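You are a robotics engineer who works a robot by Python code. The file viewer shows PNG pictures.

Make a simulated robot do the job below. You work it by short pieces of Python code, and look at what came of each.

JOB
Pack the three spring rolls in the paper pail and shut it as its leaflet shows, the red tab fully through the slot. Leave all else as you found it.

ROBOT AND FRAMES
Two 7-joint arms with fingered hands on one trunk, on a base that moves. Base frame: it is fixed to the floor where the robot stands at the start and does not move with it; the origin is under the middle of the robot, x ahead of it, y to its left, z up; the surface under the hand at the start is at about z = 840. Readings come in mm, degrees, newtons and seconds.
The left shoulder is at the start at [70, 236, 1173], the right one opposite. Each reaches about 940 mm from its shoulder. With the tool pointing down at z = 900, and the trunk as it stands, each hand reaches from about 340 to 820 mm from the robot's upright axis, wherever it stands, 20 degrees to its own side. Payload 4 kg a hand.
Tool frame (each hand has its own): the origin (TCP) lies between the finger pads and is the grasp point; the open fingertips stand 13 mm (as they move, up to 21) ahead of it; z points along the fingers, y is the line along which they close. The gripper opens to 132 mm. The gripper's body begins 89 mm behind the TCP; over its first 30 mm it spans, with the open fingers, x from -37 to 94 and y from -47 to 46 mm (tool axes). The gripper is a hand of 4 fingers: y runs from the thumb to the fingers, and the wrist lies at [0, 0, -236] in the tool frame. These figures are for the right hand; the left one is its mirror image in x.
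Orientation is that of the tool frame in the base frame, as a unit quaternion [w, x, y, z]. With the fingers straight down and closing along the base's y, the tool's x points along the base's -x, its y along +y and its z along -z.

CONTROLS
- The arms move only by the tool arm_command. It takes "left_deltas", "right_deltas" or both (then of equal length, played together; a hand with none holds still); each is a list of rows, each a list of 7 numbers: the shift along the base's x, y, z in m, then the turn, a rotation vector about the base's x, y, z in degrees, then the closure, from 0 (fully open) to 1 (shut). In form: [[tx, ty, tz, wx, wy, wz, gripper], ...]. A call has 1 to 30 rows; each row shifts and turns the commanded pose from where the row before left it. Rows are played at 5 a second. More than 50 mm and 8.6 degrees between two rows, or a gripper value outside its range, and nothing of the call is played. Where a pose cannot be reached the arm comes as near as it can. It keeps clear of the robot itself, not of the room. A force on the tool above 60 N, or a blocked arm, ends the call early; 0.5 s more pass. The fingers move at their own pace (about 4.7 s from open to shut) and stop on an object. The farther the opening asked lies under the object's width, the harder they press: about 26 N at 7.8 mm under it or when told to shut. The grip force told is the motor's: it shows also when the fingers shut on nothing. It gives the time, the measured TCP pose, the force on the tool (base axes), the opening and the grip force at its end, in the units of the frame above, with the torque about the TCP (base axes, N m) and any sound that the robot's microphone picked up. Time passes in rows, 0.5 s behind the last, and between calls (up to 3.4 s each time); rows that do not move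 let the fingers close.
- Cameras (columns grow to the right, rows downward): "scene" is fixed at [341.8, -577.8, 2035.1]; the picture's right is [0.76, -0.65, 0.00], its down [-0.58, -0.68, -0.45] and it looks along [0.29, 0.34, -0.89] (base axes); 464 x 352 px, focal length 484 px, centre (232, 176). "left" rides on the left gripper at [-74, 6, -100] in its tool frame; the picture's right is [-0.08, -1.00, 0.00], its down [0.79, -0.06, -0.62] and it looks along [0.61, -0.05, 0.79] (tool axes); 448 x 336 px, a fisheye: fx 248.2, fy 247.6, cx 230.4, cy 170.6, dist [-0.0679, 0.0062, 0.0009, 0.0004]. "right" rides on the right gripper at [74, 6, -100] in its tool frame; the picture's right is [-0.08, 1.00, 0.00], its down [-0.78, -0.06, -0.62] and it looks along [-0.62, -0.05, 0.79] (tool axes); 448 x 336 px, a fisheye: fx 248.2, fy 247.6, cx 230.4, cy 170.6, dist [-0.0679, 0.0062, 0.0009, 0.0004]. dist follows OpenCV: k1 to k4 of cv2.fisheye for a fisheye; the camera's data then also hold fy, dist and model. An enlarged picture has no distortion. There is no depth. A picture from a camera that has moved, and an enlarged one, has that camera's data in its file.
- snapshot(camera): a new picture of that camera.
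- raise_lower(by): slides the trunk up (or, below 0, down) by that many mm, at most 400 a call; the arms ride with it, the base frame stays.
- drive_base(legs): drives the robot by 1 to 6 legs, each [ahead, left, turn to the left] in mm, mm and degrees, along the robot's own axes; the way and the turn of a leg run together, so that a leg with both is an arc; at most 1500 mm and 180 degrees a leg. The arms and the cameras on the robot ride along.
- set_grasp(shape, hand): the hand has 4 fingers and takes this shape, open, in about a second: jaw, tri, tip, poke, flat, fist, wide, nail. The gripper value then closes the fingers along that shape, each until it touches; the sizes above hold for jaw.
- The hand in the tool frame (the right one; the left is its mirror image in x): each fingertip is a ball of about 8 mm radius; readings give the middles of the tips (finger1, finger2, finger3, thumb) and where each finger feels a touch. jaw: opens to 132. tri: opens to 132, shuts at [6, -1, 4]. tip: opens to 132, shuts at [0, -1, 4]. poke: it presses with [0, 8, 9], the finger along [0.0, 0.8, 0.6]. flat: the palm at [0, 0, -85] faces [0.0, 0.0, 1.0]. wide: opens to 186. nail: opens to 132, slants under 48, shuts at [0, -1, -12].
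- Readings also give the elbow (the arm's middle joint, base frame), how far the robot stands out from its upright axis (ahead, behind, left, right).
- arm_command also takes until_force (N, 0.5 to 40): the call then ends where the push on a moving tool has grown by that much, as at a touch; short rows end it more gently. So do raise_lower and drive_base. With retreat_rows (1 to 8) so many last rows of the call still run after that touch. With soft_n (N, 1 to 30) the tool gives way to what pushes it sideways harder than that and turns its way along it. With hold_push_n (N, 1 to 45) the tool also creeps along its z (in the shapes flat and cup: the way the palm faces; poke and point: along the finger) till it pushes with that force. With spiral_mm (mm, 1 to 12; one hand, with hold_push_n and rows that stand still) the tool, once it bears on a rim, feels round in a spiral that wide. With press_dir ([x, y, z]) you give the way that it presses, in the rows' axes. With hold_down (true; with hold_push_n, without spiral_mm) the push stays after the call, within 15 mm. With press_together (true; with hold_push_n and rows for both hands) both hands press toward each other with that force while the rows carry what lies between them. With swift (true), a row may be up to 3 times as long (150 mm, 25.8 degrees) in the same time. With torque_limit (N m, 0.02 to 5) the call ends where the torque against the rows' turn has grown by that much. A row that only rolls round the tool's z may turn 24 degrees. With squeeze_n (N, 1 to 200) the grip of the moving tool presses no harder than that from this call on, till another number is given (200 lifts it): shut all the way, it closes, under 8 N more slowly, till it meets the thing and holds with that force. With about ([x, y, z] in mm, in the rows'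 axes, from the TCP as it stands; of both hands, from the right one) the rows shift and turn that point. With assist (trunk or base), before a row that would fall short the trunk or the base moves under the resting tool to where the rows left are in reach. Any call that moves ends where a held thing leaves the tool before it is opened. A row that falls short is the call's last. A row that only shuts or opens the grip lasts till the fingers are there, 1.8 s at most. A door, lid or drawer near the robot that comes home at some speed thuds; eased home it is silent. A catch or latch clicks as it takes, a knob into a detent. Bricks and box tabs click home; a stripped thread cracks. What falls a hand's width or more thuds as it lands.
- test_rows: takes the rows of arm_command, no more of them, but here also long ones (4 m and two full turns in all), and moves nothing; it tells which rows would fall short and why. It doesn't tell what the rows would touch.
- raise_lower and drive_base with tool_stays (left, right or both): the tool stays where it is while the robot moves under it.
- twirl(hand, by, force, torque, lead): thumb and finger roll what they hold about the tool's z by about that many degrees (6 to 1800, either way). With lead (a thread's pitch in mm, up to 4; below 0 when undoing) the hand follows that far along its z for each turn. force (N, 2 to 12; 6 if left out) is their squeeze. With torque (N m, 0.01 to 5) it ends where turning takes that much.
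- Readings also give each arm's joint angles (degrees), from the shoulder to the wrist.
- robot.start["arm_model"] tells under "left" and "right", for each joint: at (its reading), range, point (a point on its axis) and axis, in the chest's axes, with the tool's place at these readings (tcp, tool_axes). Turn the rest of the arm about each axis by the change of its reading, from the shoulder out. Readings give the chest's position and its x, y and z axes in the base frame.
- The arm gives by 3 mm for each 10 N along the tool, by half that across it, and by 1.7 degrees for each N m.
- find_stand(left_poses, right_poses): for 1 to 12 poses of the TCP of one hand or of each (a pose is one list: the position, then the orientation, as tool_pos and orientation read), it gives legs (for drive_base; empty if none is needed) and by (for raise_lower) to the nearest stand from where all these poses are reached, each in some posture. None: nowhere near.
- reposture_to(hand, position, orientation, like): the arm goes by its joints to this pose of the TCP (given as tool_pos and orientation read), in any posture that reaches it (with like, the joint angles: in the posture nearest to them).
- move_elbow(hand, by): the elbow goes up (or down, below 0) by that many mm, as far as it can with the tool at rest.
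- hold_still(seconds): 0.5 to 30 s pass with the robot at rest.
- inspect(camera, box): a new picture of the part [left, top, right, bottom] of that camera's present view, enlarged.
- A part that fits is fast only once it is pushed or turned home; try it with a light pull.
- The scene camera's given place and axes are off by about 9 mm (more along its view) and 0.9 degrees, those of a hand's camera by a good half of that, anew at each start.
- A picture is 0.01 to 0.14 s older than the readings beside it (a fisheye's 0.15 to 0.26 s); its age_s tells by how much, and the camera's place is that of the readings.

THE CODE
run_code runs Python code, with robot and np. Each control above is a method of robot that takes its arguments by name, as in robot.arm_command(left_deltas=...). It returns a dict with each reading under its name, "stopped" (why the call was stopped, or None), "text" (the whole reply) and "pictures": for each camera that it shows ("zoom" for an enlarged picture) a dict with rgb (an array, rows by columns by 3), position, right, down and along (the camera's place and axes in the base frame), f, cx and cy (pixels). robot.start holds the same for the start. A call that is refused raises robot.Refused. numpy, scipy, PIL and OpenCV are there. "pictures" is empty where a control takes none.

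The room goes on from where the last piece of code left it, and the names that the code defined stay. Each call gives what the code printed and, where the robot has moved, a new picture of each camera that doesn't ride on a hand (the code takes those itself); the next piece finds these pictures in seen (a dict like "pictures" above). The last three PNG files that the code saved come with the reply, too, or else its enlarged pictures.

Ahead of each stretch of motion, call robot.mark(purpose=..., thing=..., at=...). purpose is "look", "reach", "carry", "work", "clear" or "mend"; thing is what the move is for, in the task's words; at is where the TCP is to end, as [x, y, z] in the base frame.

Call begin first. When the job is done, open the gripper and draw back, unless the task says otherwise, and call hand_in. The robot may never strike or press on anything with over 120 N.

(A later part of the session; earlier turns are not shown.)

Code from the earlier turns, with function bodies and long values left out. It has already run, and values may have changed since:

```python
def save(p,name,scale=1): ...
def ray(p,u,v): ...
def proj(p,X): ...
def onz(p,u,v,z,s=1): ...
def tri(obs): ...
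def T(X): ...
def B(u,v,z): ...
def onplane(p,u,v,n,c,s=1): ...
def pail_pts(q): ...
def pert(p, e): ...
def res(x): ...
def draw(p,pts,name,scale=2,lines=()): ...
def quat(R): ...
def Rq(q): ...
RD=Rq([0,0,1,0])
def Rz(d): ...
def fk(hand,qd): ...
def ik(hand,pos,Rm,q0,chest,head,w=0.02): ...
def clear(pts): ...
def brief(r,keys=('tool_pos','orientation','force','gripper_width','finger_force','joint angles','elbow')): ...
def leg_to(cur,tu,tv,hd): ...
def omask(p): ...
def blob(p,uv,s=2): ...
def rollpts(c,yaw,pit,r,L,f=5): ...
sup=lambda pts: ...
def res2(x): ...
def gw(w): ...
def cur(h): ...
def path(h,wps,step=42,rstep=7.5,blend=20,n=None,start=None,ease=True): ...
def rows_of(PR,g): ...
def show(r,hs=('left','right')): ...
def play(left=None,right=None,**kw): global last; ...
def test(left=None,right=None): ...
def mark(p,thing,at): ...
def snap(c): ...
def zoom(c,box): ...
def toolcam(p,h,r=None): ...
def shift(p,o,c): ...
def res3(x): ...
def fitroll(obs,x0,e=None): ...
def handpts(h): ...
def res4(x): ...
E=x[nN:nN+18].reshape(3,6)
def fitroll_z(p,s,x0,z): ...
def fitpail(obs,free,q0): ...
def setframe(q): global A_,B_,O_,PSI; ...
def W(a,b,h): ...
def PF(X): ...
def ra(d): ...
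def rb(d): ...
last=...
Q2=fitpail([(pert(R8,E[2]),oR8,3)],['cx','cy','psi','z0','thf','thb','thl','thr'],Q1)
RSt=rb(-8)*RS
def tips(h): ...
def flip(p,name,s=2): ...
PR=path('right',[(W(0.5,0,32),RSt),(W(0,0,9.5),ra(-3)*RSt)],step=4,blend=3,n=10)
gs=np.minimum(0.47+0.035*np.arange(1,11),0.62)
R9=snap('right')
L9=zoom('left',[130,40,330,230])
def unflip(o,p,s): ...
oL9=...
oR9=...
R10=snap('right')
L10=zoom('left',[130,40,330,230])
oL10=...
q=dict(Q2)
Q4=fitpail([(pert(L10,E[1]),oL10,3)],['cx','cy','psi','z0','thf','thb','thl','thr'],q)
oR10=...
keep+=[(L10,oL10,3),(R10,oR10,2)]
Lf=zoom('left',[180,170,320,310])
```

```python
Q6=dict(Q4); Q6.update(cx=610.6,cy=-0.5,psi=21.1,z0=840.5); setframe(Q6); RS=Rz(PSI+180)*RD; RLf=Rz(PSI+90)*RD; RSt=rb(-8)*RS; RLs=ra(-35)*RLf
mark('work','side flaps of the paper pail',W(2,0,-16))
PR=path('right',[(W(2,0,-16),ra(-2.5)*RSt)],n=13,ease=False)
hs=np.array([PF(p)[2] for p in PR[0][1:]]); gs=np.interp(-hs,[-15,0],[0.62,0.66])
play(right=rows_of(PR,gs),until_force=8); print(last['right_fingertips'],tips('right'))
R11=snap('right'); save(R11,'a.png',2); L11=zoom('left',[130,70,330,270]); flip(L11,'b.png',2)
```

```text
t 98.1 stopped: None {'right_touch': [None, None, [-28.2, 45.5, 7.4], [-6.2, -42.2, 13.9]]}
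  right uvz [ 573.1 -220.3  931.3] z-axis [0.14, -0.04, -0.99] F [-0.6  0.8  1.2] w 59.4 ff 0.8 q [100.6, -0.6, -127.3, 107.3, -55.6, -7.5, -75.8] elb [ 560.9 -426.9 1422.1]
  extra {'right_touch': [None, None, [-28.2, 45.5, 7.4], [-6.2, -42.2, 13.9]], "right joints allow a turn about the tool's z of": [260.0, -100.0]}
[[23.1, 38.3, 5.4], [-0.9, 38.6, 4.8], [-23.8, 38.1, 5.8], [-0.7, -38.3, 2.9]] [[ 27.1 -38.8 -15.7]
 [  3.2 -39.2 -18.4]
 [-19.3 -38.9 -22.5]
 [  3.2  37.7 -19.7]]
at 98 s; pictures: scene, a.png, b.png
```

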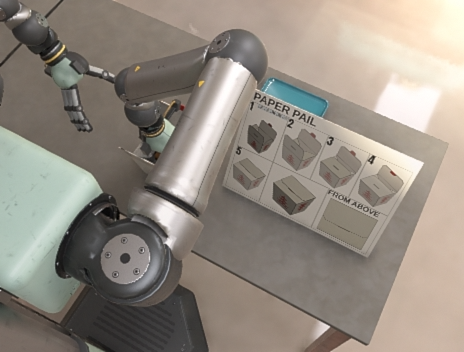

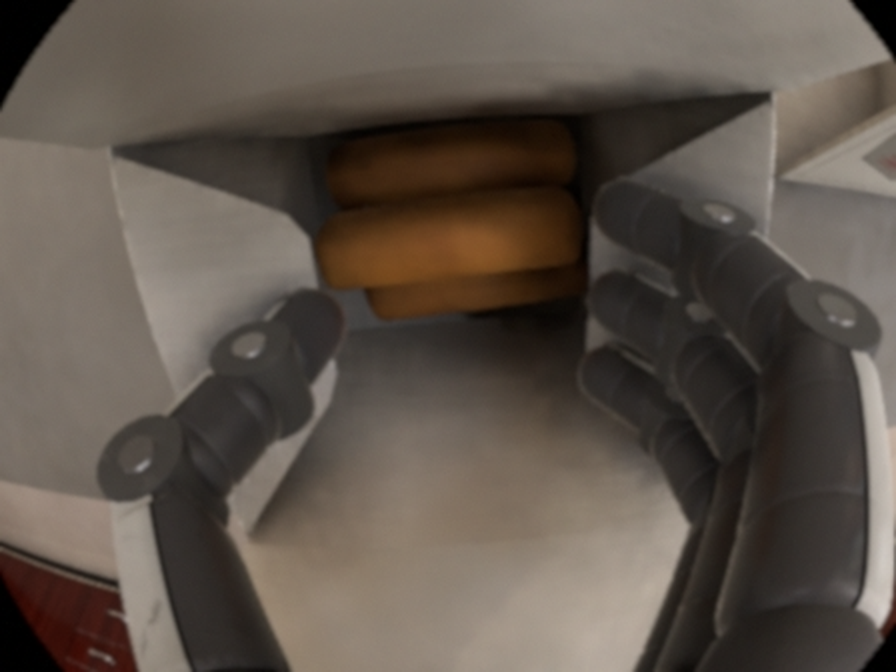

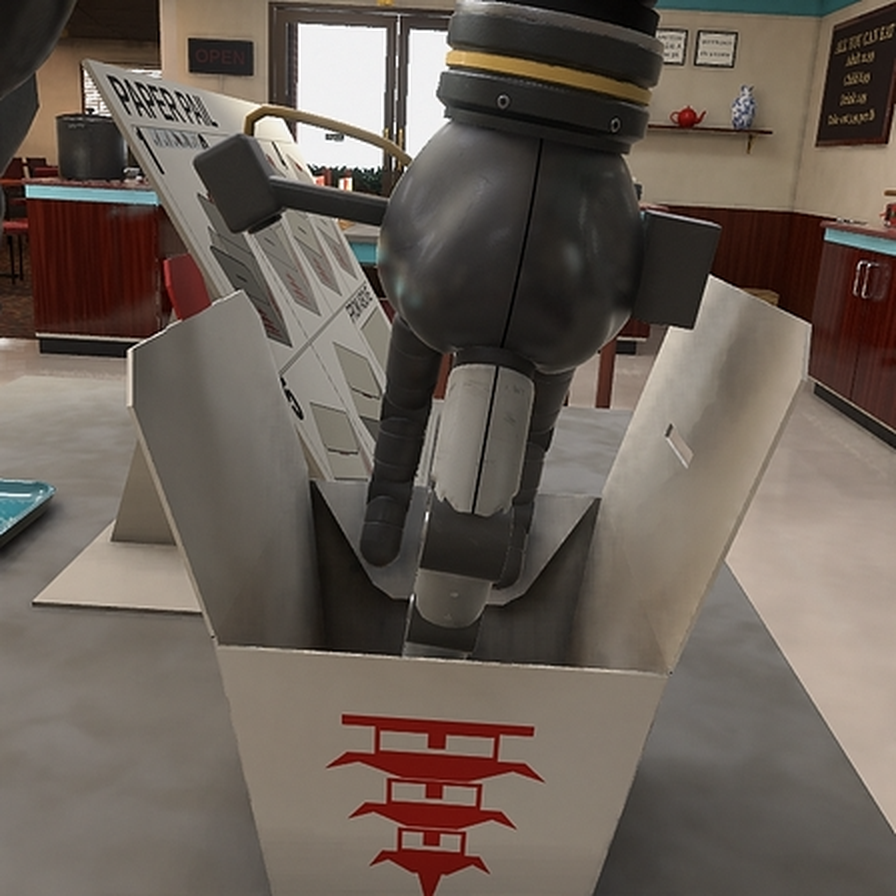

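```python
q=dict(Q6); q.update(thl=-138,thr=-138)
oR11=dict(Tbl=(111,152),Tbr=(774,92),Tfl=(249,537),sllob=(287,212),slhib=(309,238),slhif=(335,370),srlob=(606,187),srhib=(590,218))
_=fitpail([(pert(R11,E[2]),oR11,2)],['cx','cy','psi','z0','thl','thr'],q)
mark('clear','side flaps of the paper pail',W(-8,-10,80))
play(right=rows_of(path('right',[(W(2,0,40),RSt,20),(W(-8,-10,80),rb(-5)*RS)],step=30),0.62)); print(last['right_fingertips'],tips('right'))
R12=snap('right'); save(R12,'a.png',2); L12=zoom('left',[130,40,330,230]); flip(L12,'b.png',3)
```

```text
{'cx': 611.5, 'cy': -0.9, 'psi': 21.1, 'z0': 837.5, 'thl': -133.5, 'thr': -128.2} uv [ 570.3 -220.5    0. ] rms 1.13 max 2.9
t 100.1 stopped: None {}
  right uvz [ 559.8 -229.1 1028.8] z-axis [0.09, 0.0, -1.0] F [ 0.5 -0.5  0.6] w 71.3 ff 0.0 q [111.7, 7.4, -119.6, 117.5, -58.3, 2.6, -73.7] elb [ 543.7 -470.9 1487.6]
  extra {"right joints allow a turn about the tool's z of": [250.0, -100.0]}
[[23.4, 43.1, 4.9], [0.2, 42.8, 4.6], [-23.2, 43.9, 6.0], [0.2, -45.0, 4.2]] [[ 13.9 -52.3  79.5]
 [ -9.3 -52.   77.7]
 [-32.5 -53.1  74.3]
 [ -9.3  35.8  78.3]]
at 100 s; pictures: scene, a.png, b.png
```

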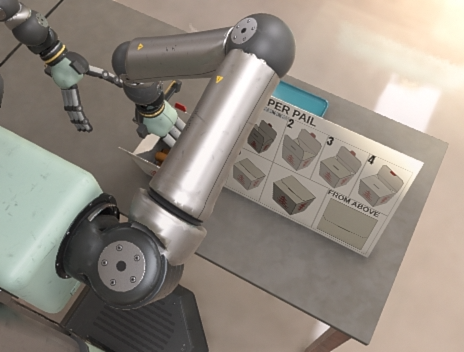

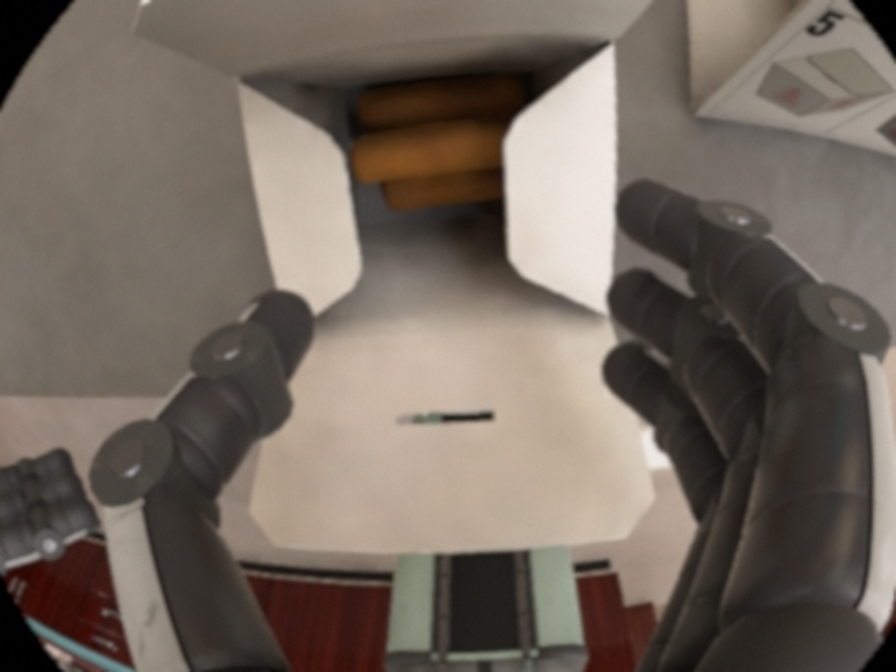

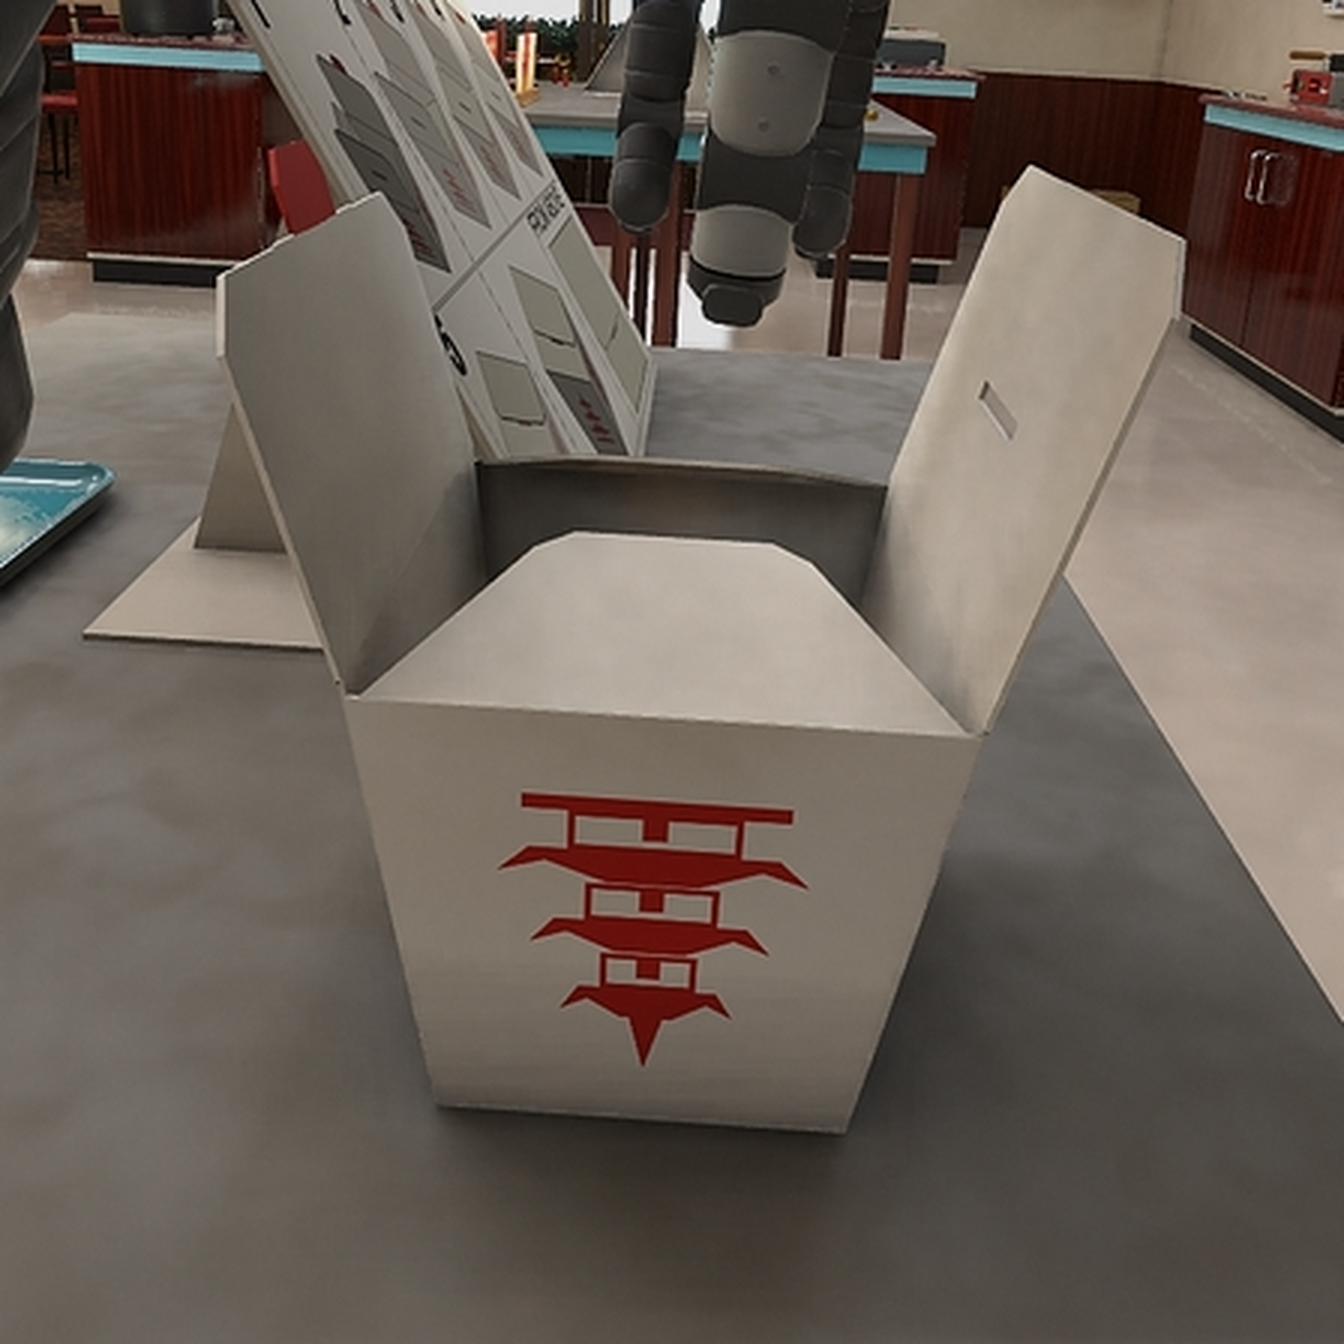

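```python
oL12=dict(oL10); 
for k in ('srlob','srhib','srlof'): oL12.pop(k)
oL12.update(unflip(dict(sllob=(537,546),slhib=(577,532),slhif=(772,544),sllof=(812,562)),L12,3))
q=dict(Q6); q.update(thl=-70,thr=-70)
_=fitpail([(pert(L12,E[1]),oL12,3)],['cx','cy','psi','z0','thf','thb','thl'],q)
oR12=dict(Tbl=(238,78),Tbr=(612,41),Tfr=(609,316),sllob=(330,133),slhib=(344,152),slhif=(361,269),sllof=(354,289),srlob=(515,117),srhib=(503,141),srhif=(508,259),srlof=(521,277),slotl=(397,419),slotr=(494,415),blol=(137,34),flol=(250,513),fhil=(275,547),fhir=(626,540),flor=(654,496))
_=fitpail([(pert(R12,E[2]),oR12,2)],['cx','cy','psi','z0','thl','thr','thf'],q)
keep+=[(R12,oR12,2)]
def zoomat(c,X,half):
    p=snap(c); uv=proj(pert(p,E[1 if c=='left' else 2]),X); H_,W_=p['rgb'].shape[:2]
    return zoom(c,[max(uv[0]-half,0),max(uv[1]-half,0),min(uv[0]+half,W_),min(uv[1]+half,H_)])
Lt=zoomat('left',W(80,10,72),30); flip(Lt,'a.png',2)
Ls=zoomat('left',W(-68,0,25),45); flip(Ls,'b.png',2)
Lh=zoomat('left',W(58,70,0),28); flip(Lh,'c.png',2)
```

```text
{'cx': 610.7, 'cy': -0.9, 'psi': 21.2, 'z0': 841.8, 'thf': 16.1, 'thb': 18.2, 'thl': -66.3} uv [ 569.6 -220.1    0. ] rms 0.87 max 2.2
{'cx': 610.5, 'cy': 0.4, 'psi': 21.0, 'z0': 842.6, 'thl': -72.1, 'thr': -73.7, 'thf': 16.4} uv [ 569.9 -218.9    0. ] rms 1.25 max 2.8
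at 100 s; pictures: a.png, b.png, c.png
```

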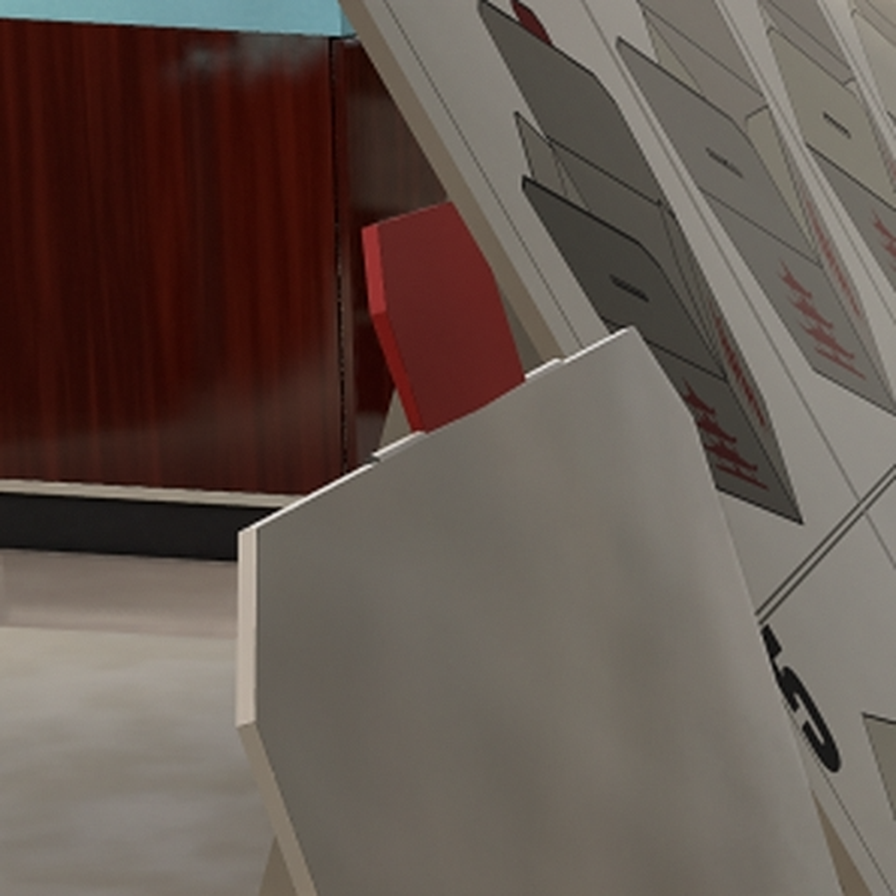

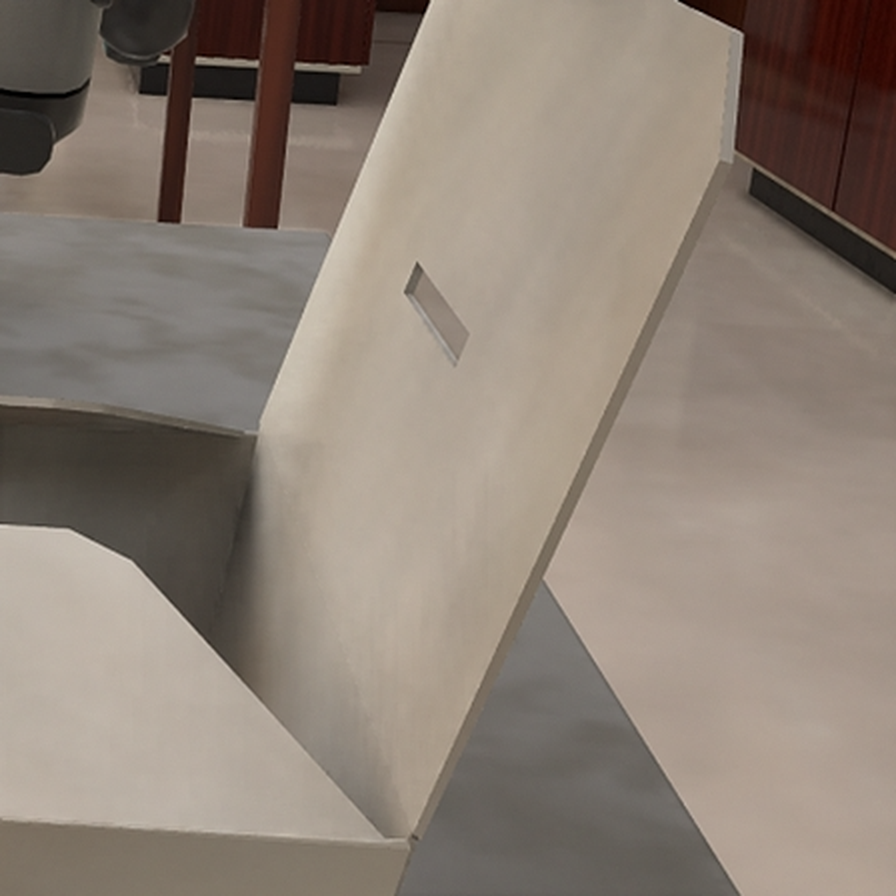

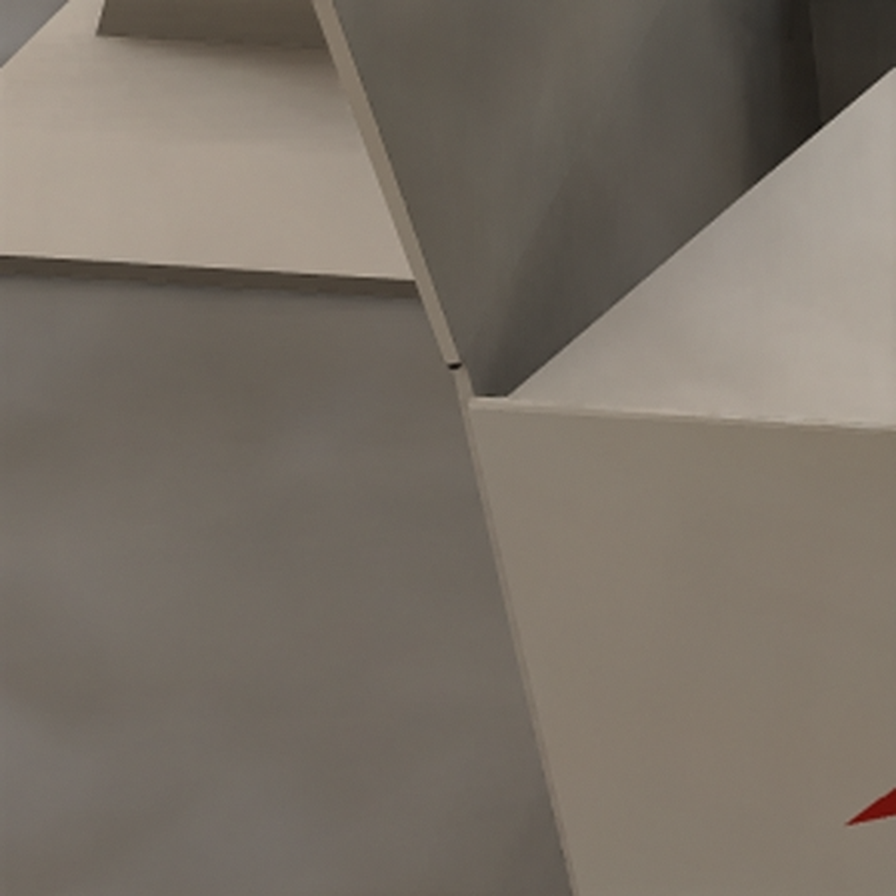

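```python
QL=dict(Q6); QL.update(cx=610.7,cy=-0.9,psi=21.2,z0=841.8); setframe(QL)
def pb(p,uv,b,s=2,flipd=True,cam=1):
    H_,W_=p['rgb'].shape[:2]; u,v=(W_*s-uv[0],H_*s-uv[1]) if flipd else uv
    return PF(onplane(pert(p,E[cam]),u,v,B_,O_@B_+b,s))
np.set_printoptions(precision=2)
hb=pb(Lh,(455,366),69.5); hf=pb(Ls,(414,838),69.5); print('back hinge',hb,'front hinge',hf,'side',pb(Lh,(472,403),69.5),pb(Ls,(409,844),69.5))
print('far front hinge',pb(Ls,(258,431),-69.5))
def pol(X,H): d=X-H; return round(float(np.hypot(d[0],d[2])),1),round(float(np.degrees(np.arctan2(d[0],d[2]))),1)
for n,uv,b in [('blol',(246,723),69.5),('bhil',(248,530),58),('bhir',(629,327),-58),('step',(375,461),30),('tab0l',(420,433),16),('tab1l',(378,314),16),('tab2l',(370,227),11),('tab2r',(452,203),-11),('tab0r',(525,377),-16)]:
    X=pb(Lt,uv,b); print(n,X,pol(X,hb))
for n,uv,b in [('slot r lo',(404,292),-18),('slot r hi',(417,262),-18),('slot l lo',(455,366),18),('slot l hi',(469,336),18),('flol',(727,161),69.5),('fhil',(736,34),58)]:
    X=pb(Ls,uv,b); print(n,X,pol(X,hf))
setframe(Q6)
FA=robot.inspect(camera='scene',box=[305,195,390,260])['pictures']['zoom']; save(FA,'a.png',3)
```

```text
back hinge [59.77 69.5   1.89] front hinge [-58.84  69.5   -0.11] side [58.54 69.5  -1.1 ] [-58.38  69.5   -0.9 ]
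far front hinge [-58.79 -69.5   -1.29]
blol [79.14 69.5  62.73] (63.8, 17.7)
bhil [82.54 58.   74.21] (75.8, 17.5)
bhir [ 81.99 -58.    74.19] (75.6, 17.1)
step [81.91 30.   74.61] (76.0, 16.9)
tab0l [82.41 16.   74.62] (76.2, 17.3)
tab1l [85.72 16.   84.56] (86.7, 17.4)
tab2l [87.77 11.   91.24] (93.6, 17.4)
tab2r [ 87.08 -11.    91.3 ] (93.5, 17.0)
tab0r [ 81.95 -16.    74.85] (76.3, 16.9)
slot r lo [-69.47 -18.    39.07] (40.6, -15.2)
slot r hi [-70.8  -18.    43.66] (45.4, -15.3)
slot l lo [-69.26  18.    39.45] (40.9, -14.8)
slot l hi [-70.54  18.    43.58] (45.2, -15.0)
flol [-81.17  69.5   78.77] (82.0, -15.8)
fhil [-84.06  58.    90.03] (93.6, -15.6)
at 100 s; pictures: a.png
```

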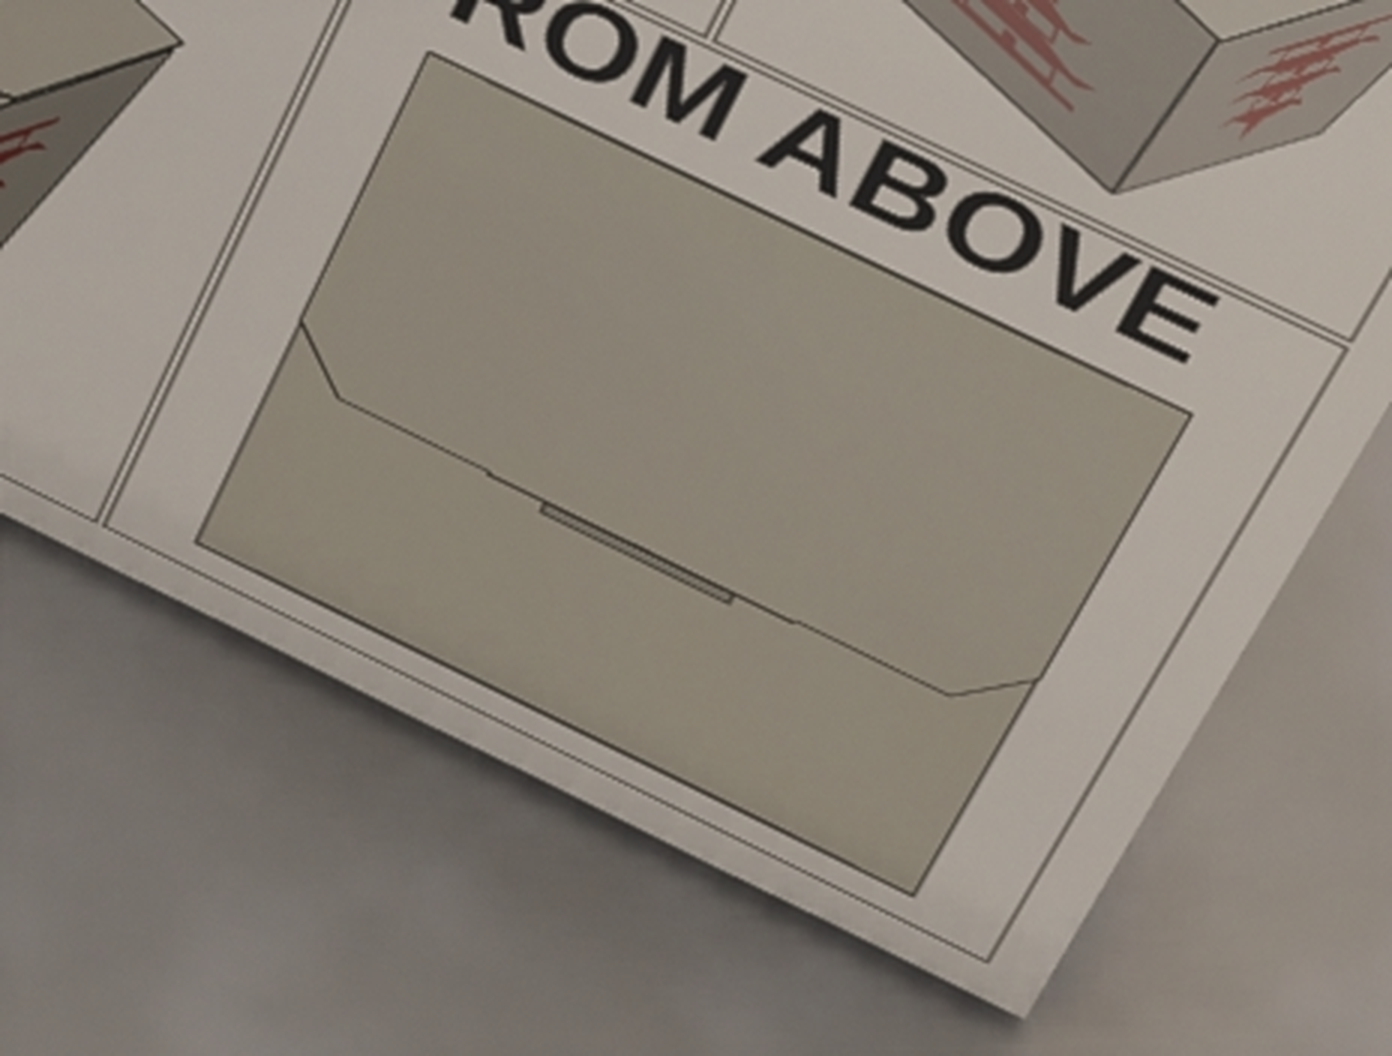

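```python
np.set_printoptions(precision=1)
HF=np.array([-58.8,1.0]); HB=np.array([59.7,3.0])
def tcp_for(ball,R,off): return np.asarray(ball)-R.apply(off)
thR=np.array([0,-44.2,4.0])
def ball_f(g,l,b=0,o=9.5):
    s,c=np.sin(np.radians(g)),np.cos(np.radians(g)); return W(HF[0]+l*s-o*c,b,HF[1]+l*c+o*s)
wps=[(tcp_for(W(-35,20,116),RS,thR),RS),(tcp_for(W(-104,0,118),RS,thR),RS),(tcp_for(W(-108,0,80),RS,thR),RS)]
r1=rows_of(path('right',wps,step=28,blend=9),0.62)
if test(right=r1):
    mark('reach','slot flap of the paper pail',wps[-1][0]); play(right=r1); print(tips('right'))
    gs=np.linspace(-18,78,13); ls=np.linspace(82,68,13)
    wps=[(tcp_for(ball_f(g,l),RS,thR),RS) for g,l in zip(gs,ls)]
    r2=rows_of(path('right',wps,step=11,blend=4),0.62)
    if not last['stopped'] and test(right=r2):
        mark('work','slot flap of the paper pail',tcp_for(ball_f(90,66),RS,thR)); play(right=r2); print(tips('right'))
R13=snap('right'); save(R13,'a.png',2); L13=zoom('left',[130,40,330,230]); flip(L13,'b.png',3)
```

```text
test: every row is in reach
t 102.1 stopped: None {}
  right uvz [ 464.9 -264.6 1028.4] z-axis [0.0, -0.0, -1.0] F [ 0.7 -0.2 -1.4] w 71.3 ff 0.1 q [111.2, 10.7, -117.5, 133.5, -59.2, 0.0, -62.5] elb [ 544.5 -491.5 1489.8]
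  extra {"right joints allow a turn about the tool's z of": [230.0, -110.0]}
[[ -81.4  -87.9   77.3]
 [-104.6  -87.6   77.6]
 [-128.   -88.7   76.1]
 [-104.6    0.2   77.6]]
test: every row is in reach
t 105.4 stopped: None {'right_touch': [None, None, None, [5.6, -50.4, 13.6]]}
  right uvz [ 573.  -263.4  974.6] z-axis [-0.0, -0.0, -1.0] F [-0.4 -0.2  0.4] w 70.8 ff 0.0 q [105.4, 11.3, -124.9, 111.7, -55.3, 2.9, -83.5] elb [ 550.2 -498.3 1447.1]
  extra {'right_touch': [None, None, None, [5.6, -50.4, 13.6]], "right joints allow a turn about the tool's z of": [260.0, -100.0]}
[[ 26.8 -86.7  23.4]
 [  3.6 -86.4  23.7]
 [-19.8 -87.6  22.4]
 [  3.4   1.4  23.8]]
at 105 s; pictures: scene, a.png, b.png
```

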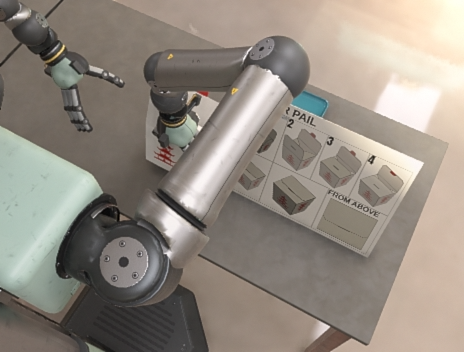

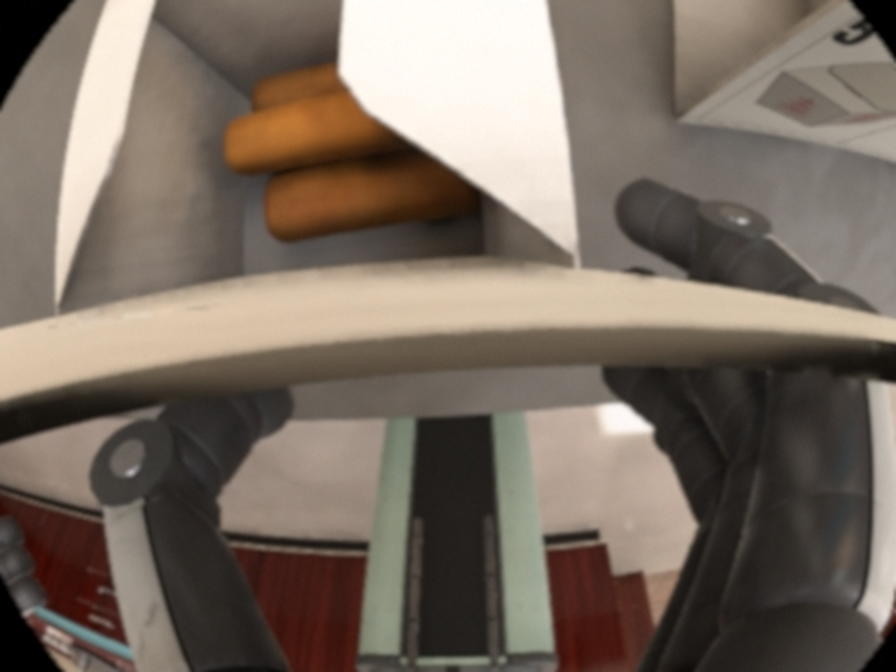

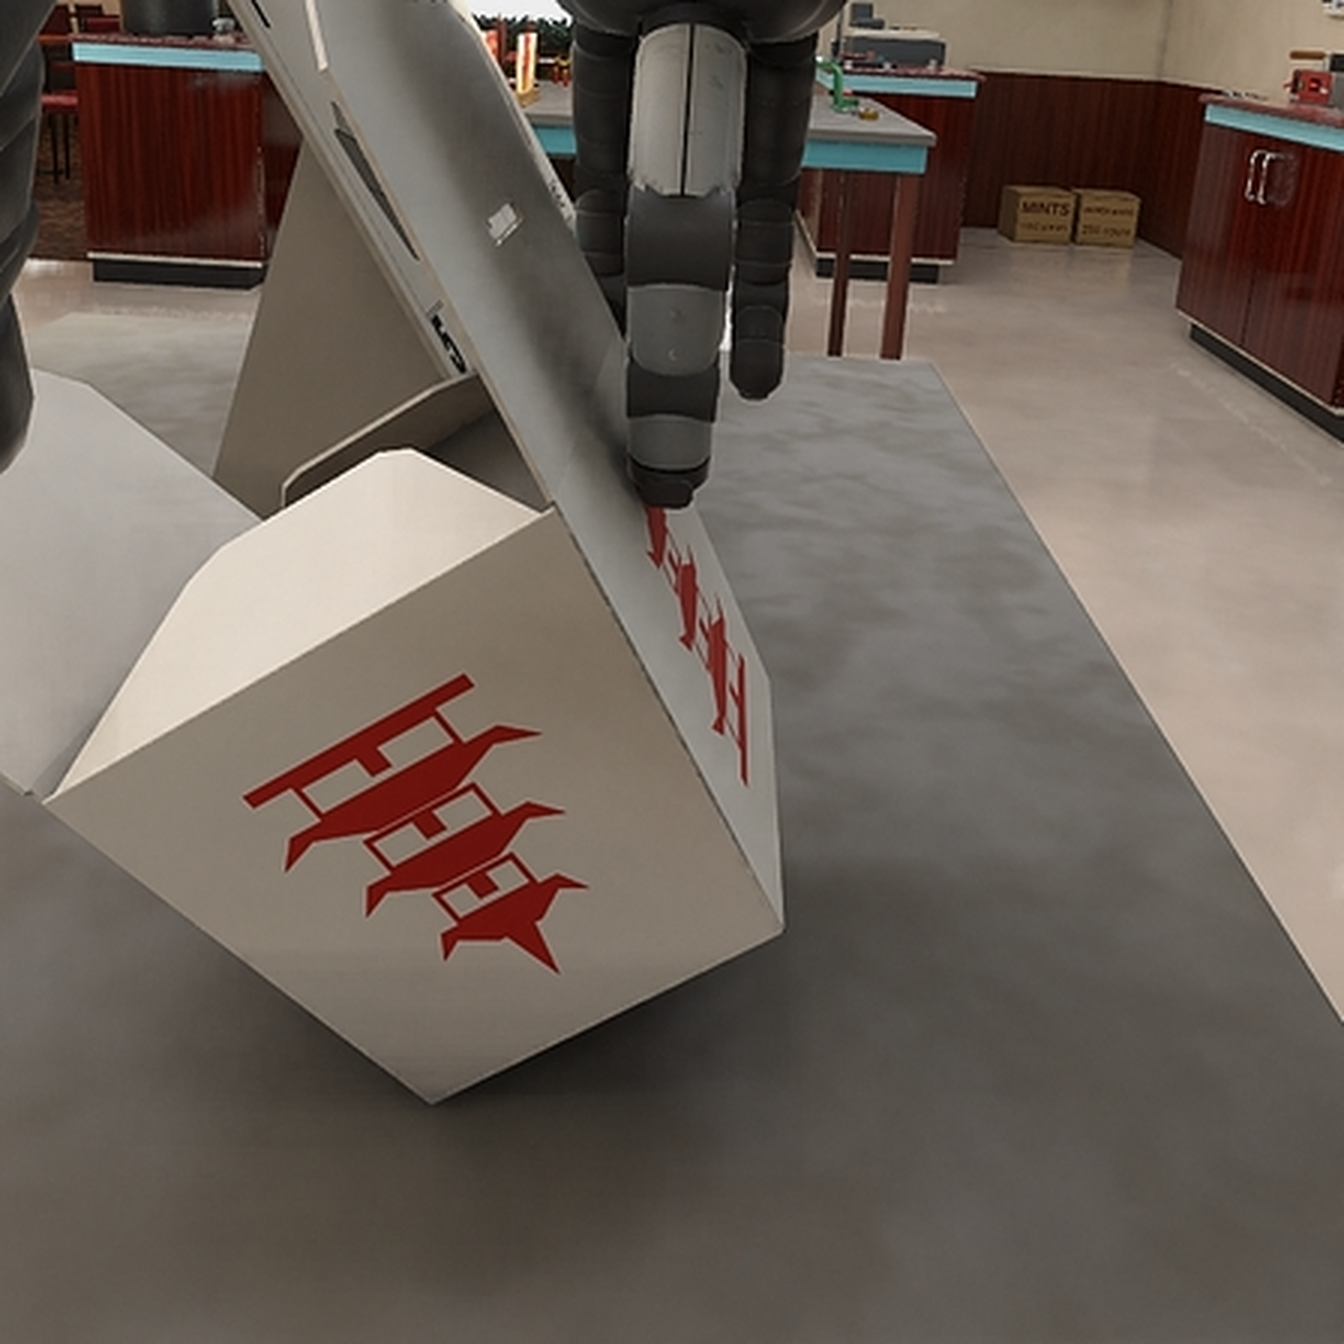

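```python
gs=np.linspace(70,-22,13); ls=np.linspace(69,82,13)
wps=[(tcp_for(ball_f(g,l),RS,thR),RS) for g,l in zip(gs,ls)]
r2=rows_of(path('right',wps,step=8,blend=4),0.62); print(len(r2))
mark('mend','paper pail',wps[-1][0]); play(right=r2); print(tips('right'))
R13=snap('right'); save(R13,'a.png',2); L13=zoom('left',[130,40,330,230]); flip(L13,'b.png',3)
```

```text
19
t 109.6 stopped: None {}
  right uvz [ 471.  -264.8 1023.1] z-axis [-0.0, 0.0, -1.0] F [-0.4  0.4  0.1] w 70.8 ff 0.0 q [110.4, 11.9, -118.2, 132.2, -59.1, -0.3, -65.0] elb [ 540.9 -498.7 1482.5]
  extra {"right joints allow a turn about the tool's z of": [240.0, -110.0]}
[[ -75.2  -88.    71.6]
 [ -98.4  -87.8   72. ]
 [-121.8  -88.9   70.6]
 [ -98.6    0.    72.6]]
at 110 s; pictures: scene, a.png, b.png
```

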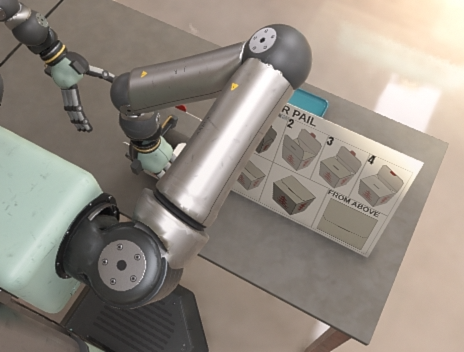

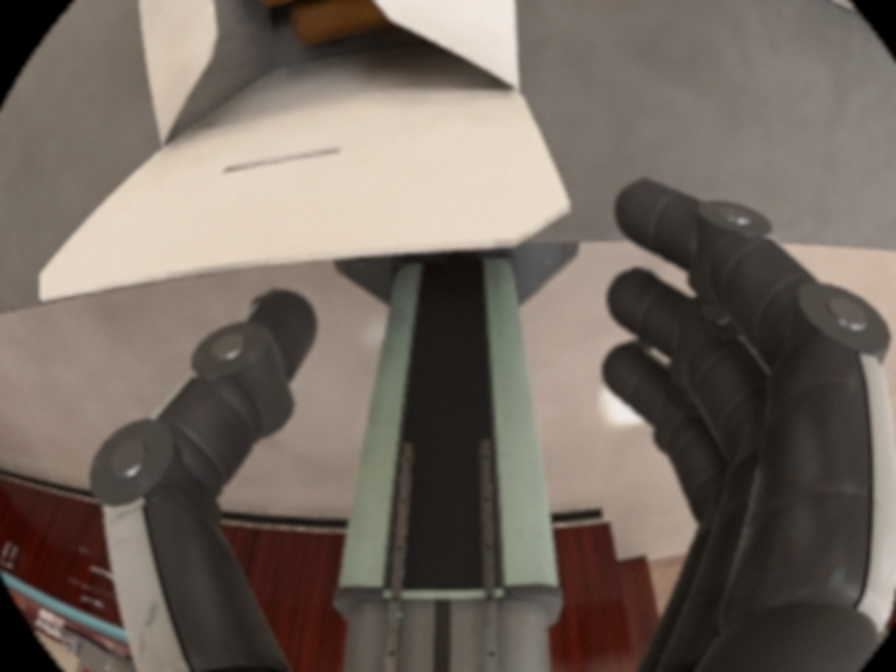

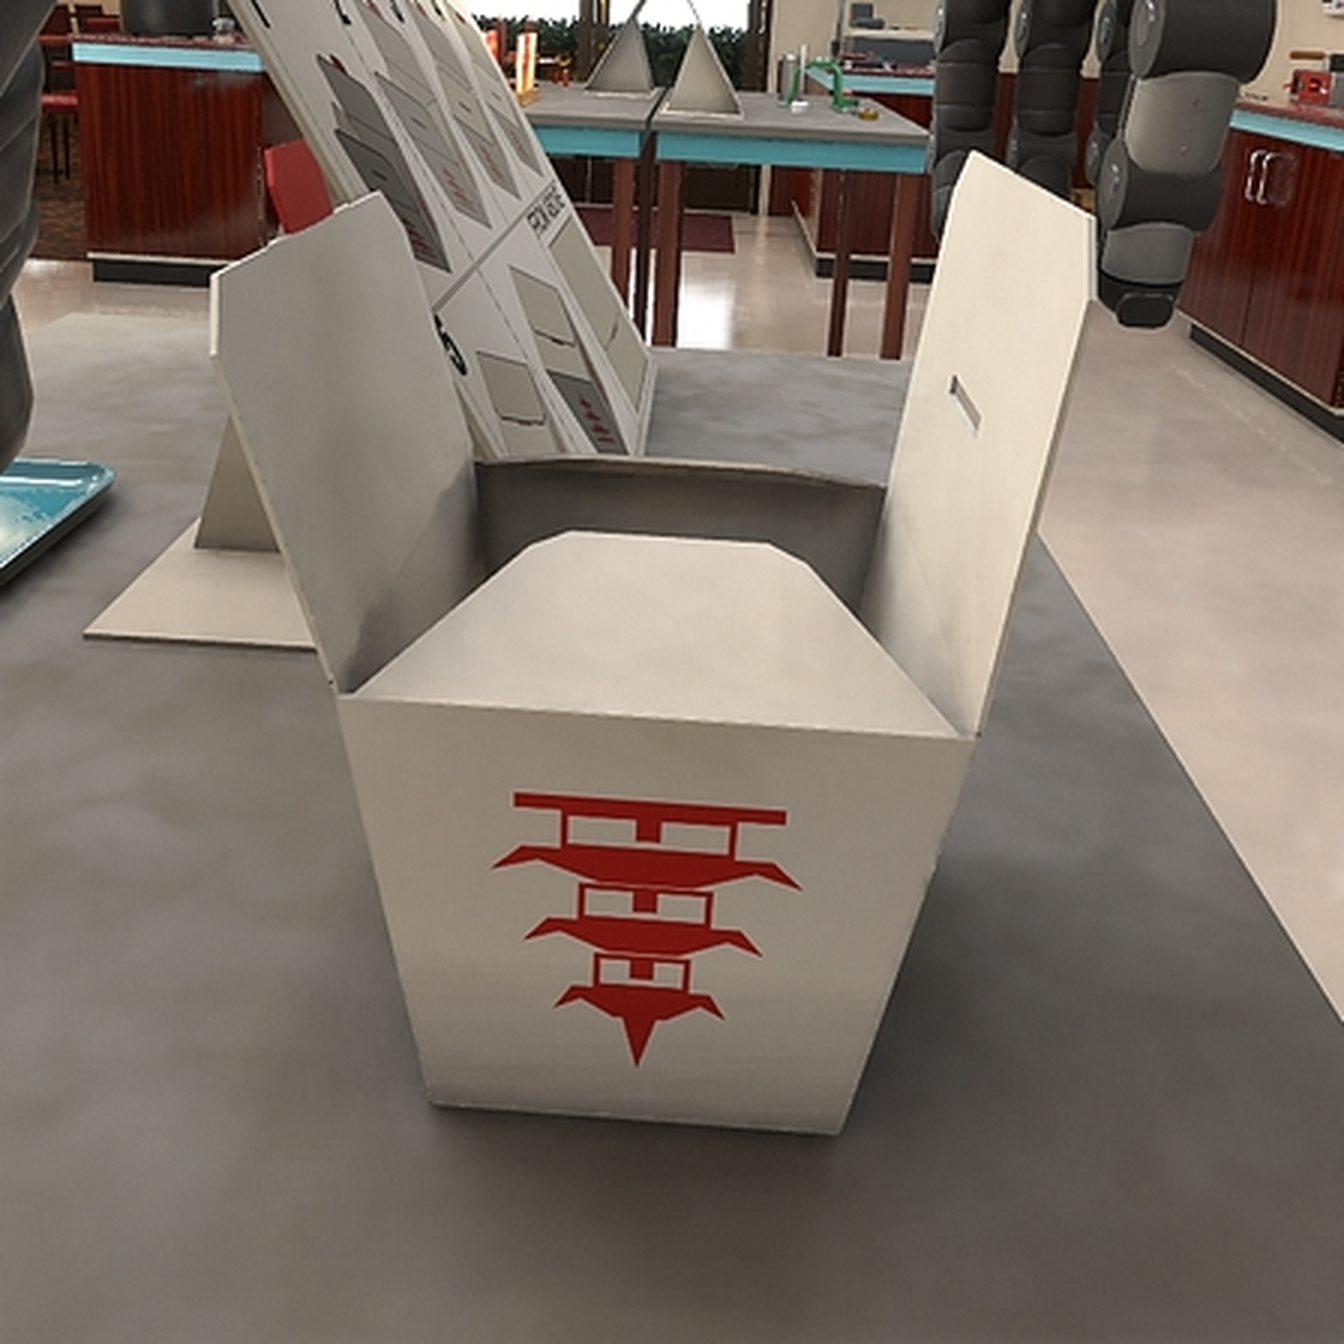

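```python
Q6.update(cx=611.6,cy=-0.1,psi=20.8); setframe(Q6); RS=Rz(PSI+180)*RD; RLf=Rz(PSI+90)*RD
RLh=ra(-60)*RLf
rl=rows_of(path('left',[(W(-1,125,-8),RLh),(W(-1,45,-48),RLh,20)],step=30,blend=15),0.0)
if test(left=rl):
    mark('reach','paper pail',W(-1,45,-48)); play(left=rl); print(tips('left'))
    if not last['stopped']:
        play(left=[[0,0,0,0,0,0,gw(85)]],squeeze_n=5); print(tips('left'))
R14=snap('right'); save(R14,'a.png',2); L14=snap('left'); flip(L14,'b.png',2)
```

```text
test: every row is in reach
t 112.2 stopped: None {'left_touch': [None, None, [26.0, 55.1, -36.7], [3.9, -59.1, -20.7]]}
  left uvz [ 569.8 -175.8  896.9] z-axis [-0.0, -0.87, -0.5] F [-0.3 -0.2  0.2] w 131.9 ff 0.0 q [67.7, 48.2, -119.7, 99.9, -2.9, 21.7, -43.5] elb [ 441.5  257.6 1266. ]
  extra {'left_touch': [None, None, [26.0, 55.1, -36.7], [3.9, -59.1, -20.7]], "left joints allow a turn about the tool's z of": [140.0, -230.0]}
[[-74.5  51.3 -72. ]
 [-75.7  39.9 -51.8]
 [-75.1  28.8 -32.6]
 [ 74.9  41.2 -52. ]]
t 113.7 stopped: None {'left_touch': [None, None, [25.4, 55.9, -34.4], [3.2, -57.2, -21.0]]}
  left uvz [ 569.5 -176.   897.1] z-axis [-0.01, -0.87, -0.5] F [-0.2  0.7  0.2] w 114.0 ff 5.2 q [67.7, 48.3, -119.7, 99.9, -2.9, 21.6, -43.5] elb [ 441.5  257.6 1266. ]
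  extra {'left_mean force': [0.03, 0.14, -0.07], 'left_touch': [None, None, [25.4, 55.9, -34.4], [3.2, -57.2, -21.0]], 'right_mean force': [-0.16, 0.05, 0.06], "left joints allow a turn about the tool's z of": [140.0, -230.0]}
[[-59.2  50.  -72.4]
 [-60.4  38.8 -52.4]
 [-62.2  27.4 -31.4]
 [ 69.8  39.6 -52.1]]
at 114 s; pictures: scene, a.png, b.png
```

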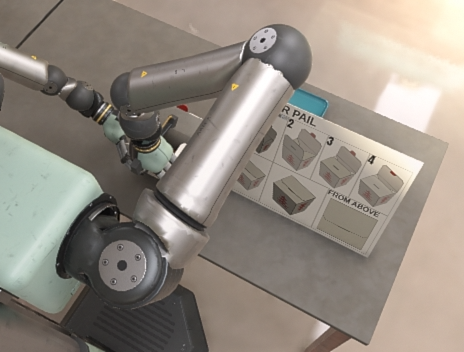

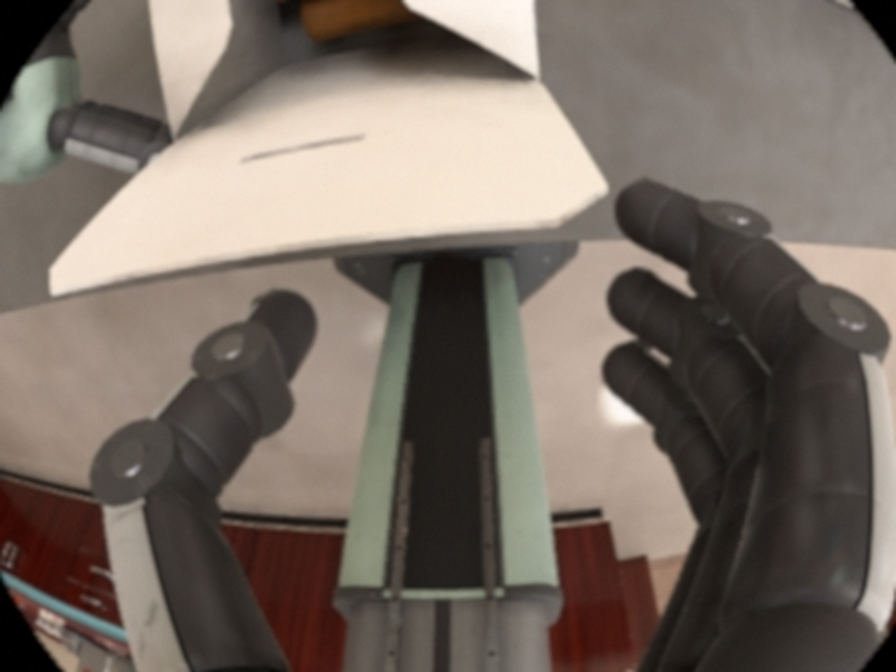

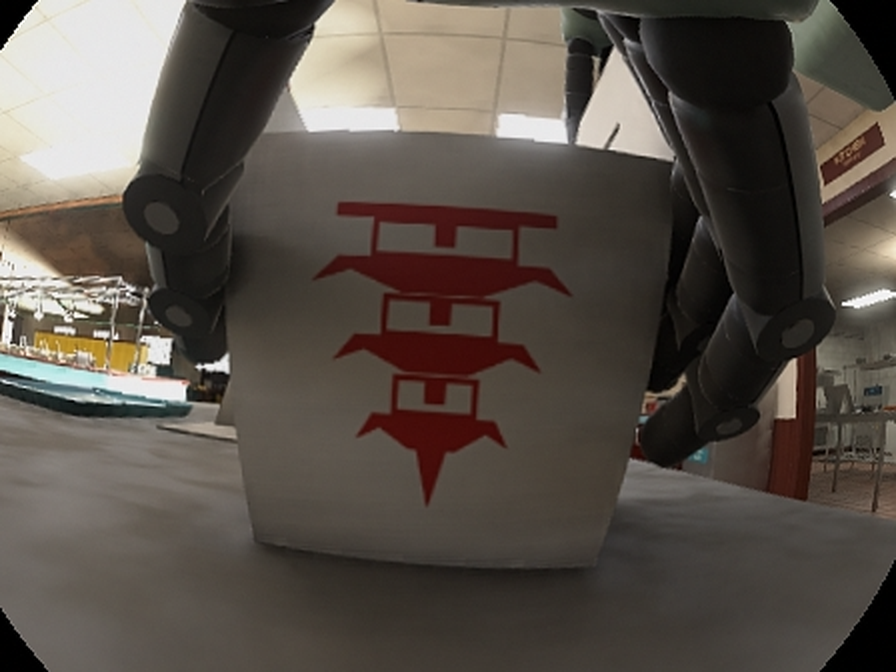

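```python
oR14=dict(Tfl=(173,139),Tfr=(540,80),flol=(50,270),fhil=(53,294),fhir=(556,225),flor=(607,189),slotl=(242,161),slotr=(365,136))
q=dict(Q6); q['thf']=8
Q7=fitpail([(pert(R14,E[2]),oR14,2)],['cx','cy','psi','thf'],q)
oL14=unflip(dict(Bbl=(254,540),Bfl=(597,566)),L14,2)
Q7=fitpail([(pert(R14,E[2]),oR14,2),(pert(L14,E[1]),oL14,2)],['cx','cy','psi','thf','z0'],q)
oR13=dict(Tfl=(163,147),Tfr=(520,91),flol=(39,276),fhil=(41,300),fhir=(514,245),flor=(570,209),slotl=(224,170),slotr=(340,150))
_=fitpail([(pert(R13,E[2]),oR13,2)],['cx','cy','psi','thf'],q)
```

```text
{'cx': 615.3, 'cy': -4.1, 'psi': 21.5, 'thf': 8.3} uv [ 572.8 -224.8    0. ] rms 1.03 max 2.5
{'cx': 613.6, 'cy': -4.3, 'psi': 21.8, 'thf': 7.0, 'z0': 840.9} uv [ 571.1 -224.4    0. ] rms 1.76 max 4.5
{'cx': 610.8, 'cy': -0.1, 'psi': 20.2, 'thf': 8.1} uv [ 570.  -219.5    0. ] rms 0.73 max 1.9
at 114 s; pictures: none, as the robot has not moved
```

```python
Q7.update(cx=614.6,cy=-4.2,psi=21.6,z0=840.5); setframe(Q7); RS=Rz(PSI+180)*RD; RLf=Rz(PSI+90)*RD
lf=lambda g:np.interp(g,[-10,90],[82,66])
wps=[(tcp_for(ball_f(g,lf(g),-1),RS,thR),RS) for g in np.linspace(-14,18,5)]
r2=rows_of(path('right',wps,step=10,blend=4),0.62)
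if test(right=r2):
    mark('work','slot flap of the paper pail',tcp_for(ball_f(90,66),RS,thR)); play(right=r2); print(tips('right'),last['left_touch'],last['left_force'])
R15=snap('right'); save(R15,'a.png',2); L15=snap('left'); flip(L15,'b.png',2)
```

```text
test: every row is in reach
t 115.9 stopped: None {'left_touch': [None, [1.4, 49.3, 5.9], [24.7, 54.7, -34.7], [2.3, -58.1, -22.8]], 'right_touch': [None, None, None, [8.5, -45.1, 5.9]]}
  right uvz [ 527.4 -270.4 1029.9] z-axis [0.01, 0.01, -1.0] F [-1.2  0.  -0.1] w 70.8 ff 0.1 q [111.8, 14.9, -120.1, 124.4, -58.3, 4.1, -75.2] elb [ 541.5 -516.5 1487.3]
  extra {'left_touch': [None, [1.4, 49.3, 5.9], [24.7, 54.7, -34.7], [2.3, -58.1, -22.8]], 'right_touch': [None, None, None, [8.5, -45.1, 5.9]], "right joints allow a turn about the tool's z of": [250.0, -100.0]}
[[-21.9 -88.4  78.3]
 [-45.1 -88.   78.5]
 [-68.5 -89.   76.9]
 [-44.7  -0.2  79.7]] [None, [1.4, 49.3, 5.9], [24.7, 54.7, -34.7], [2.3, -58.1, -22.8]] [-0.1, 0.9, -0.3]
at 116 s; pictures: scene, a.png, b.png
```

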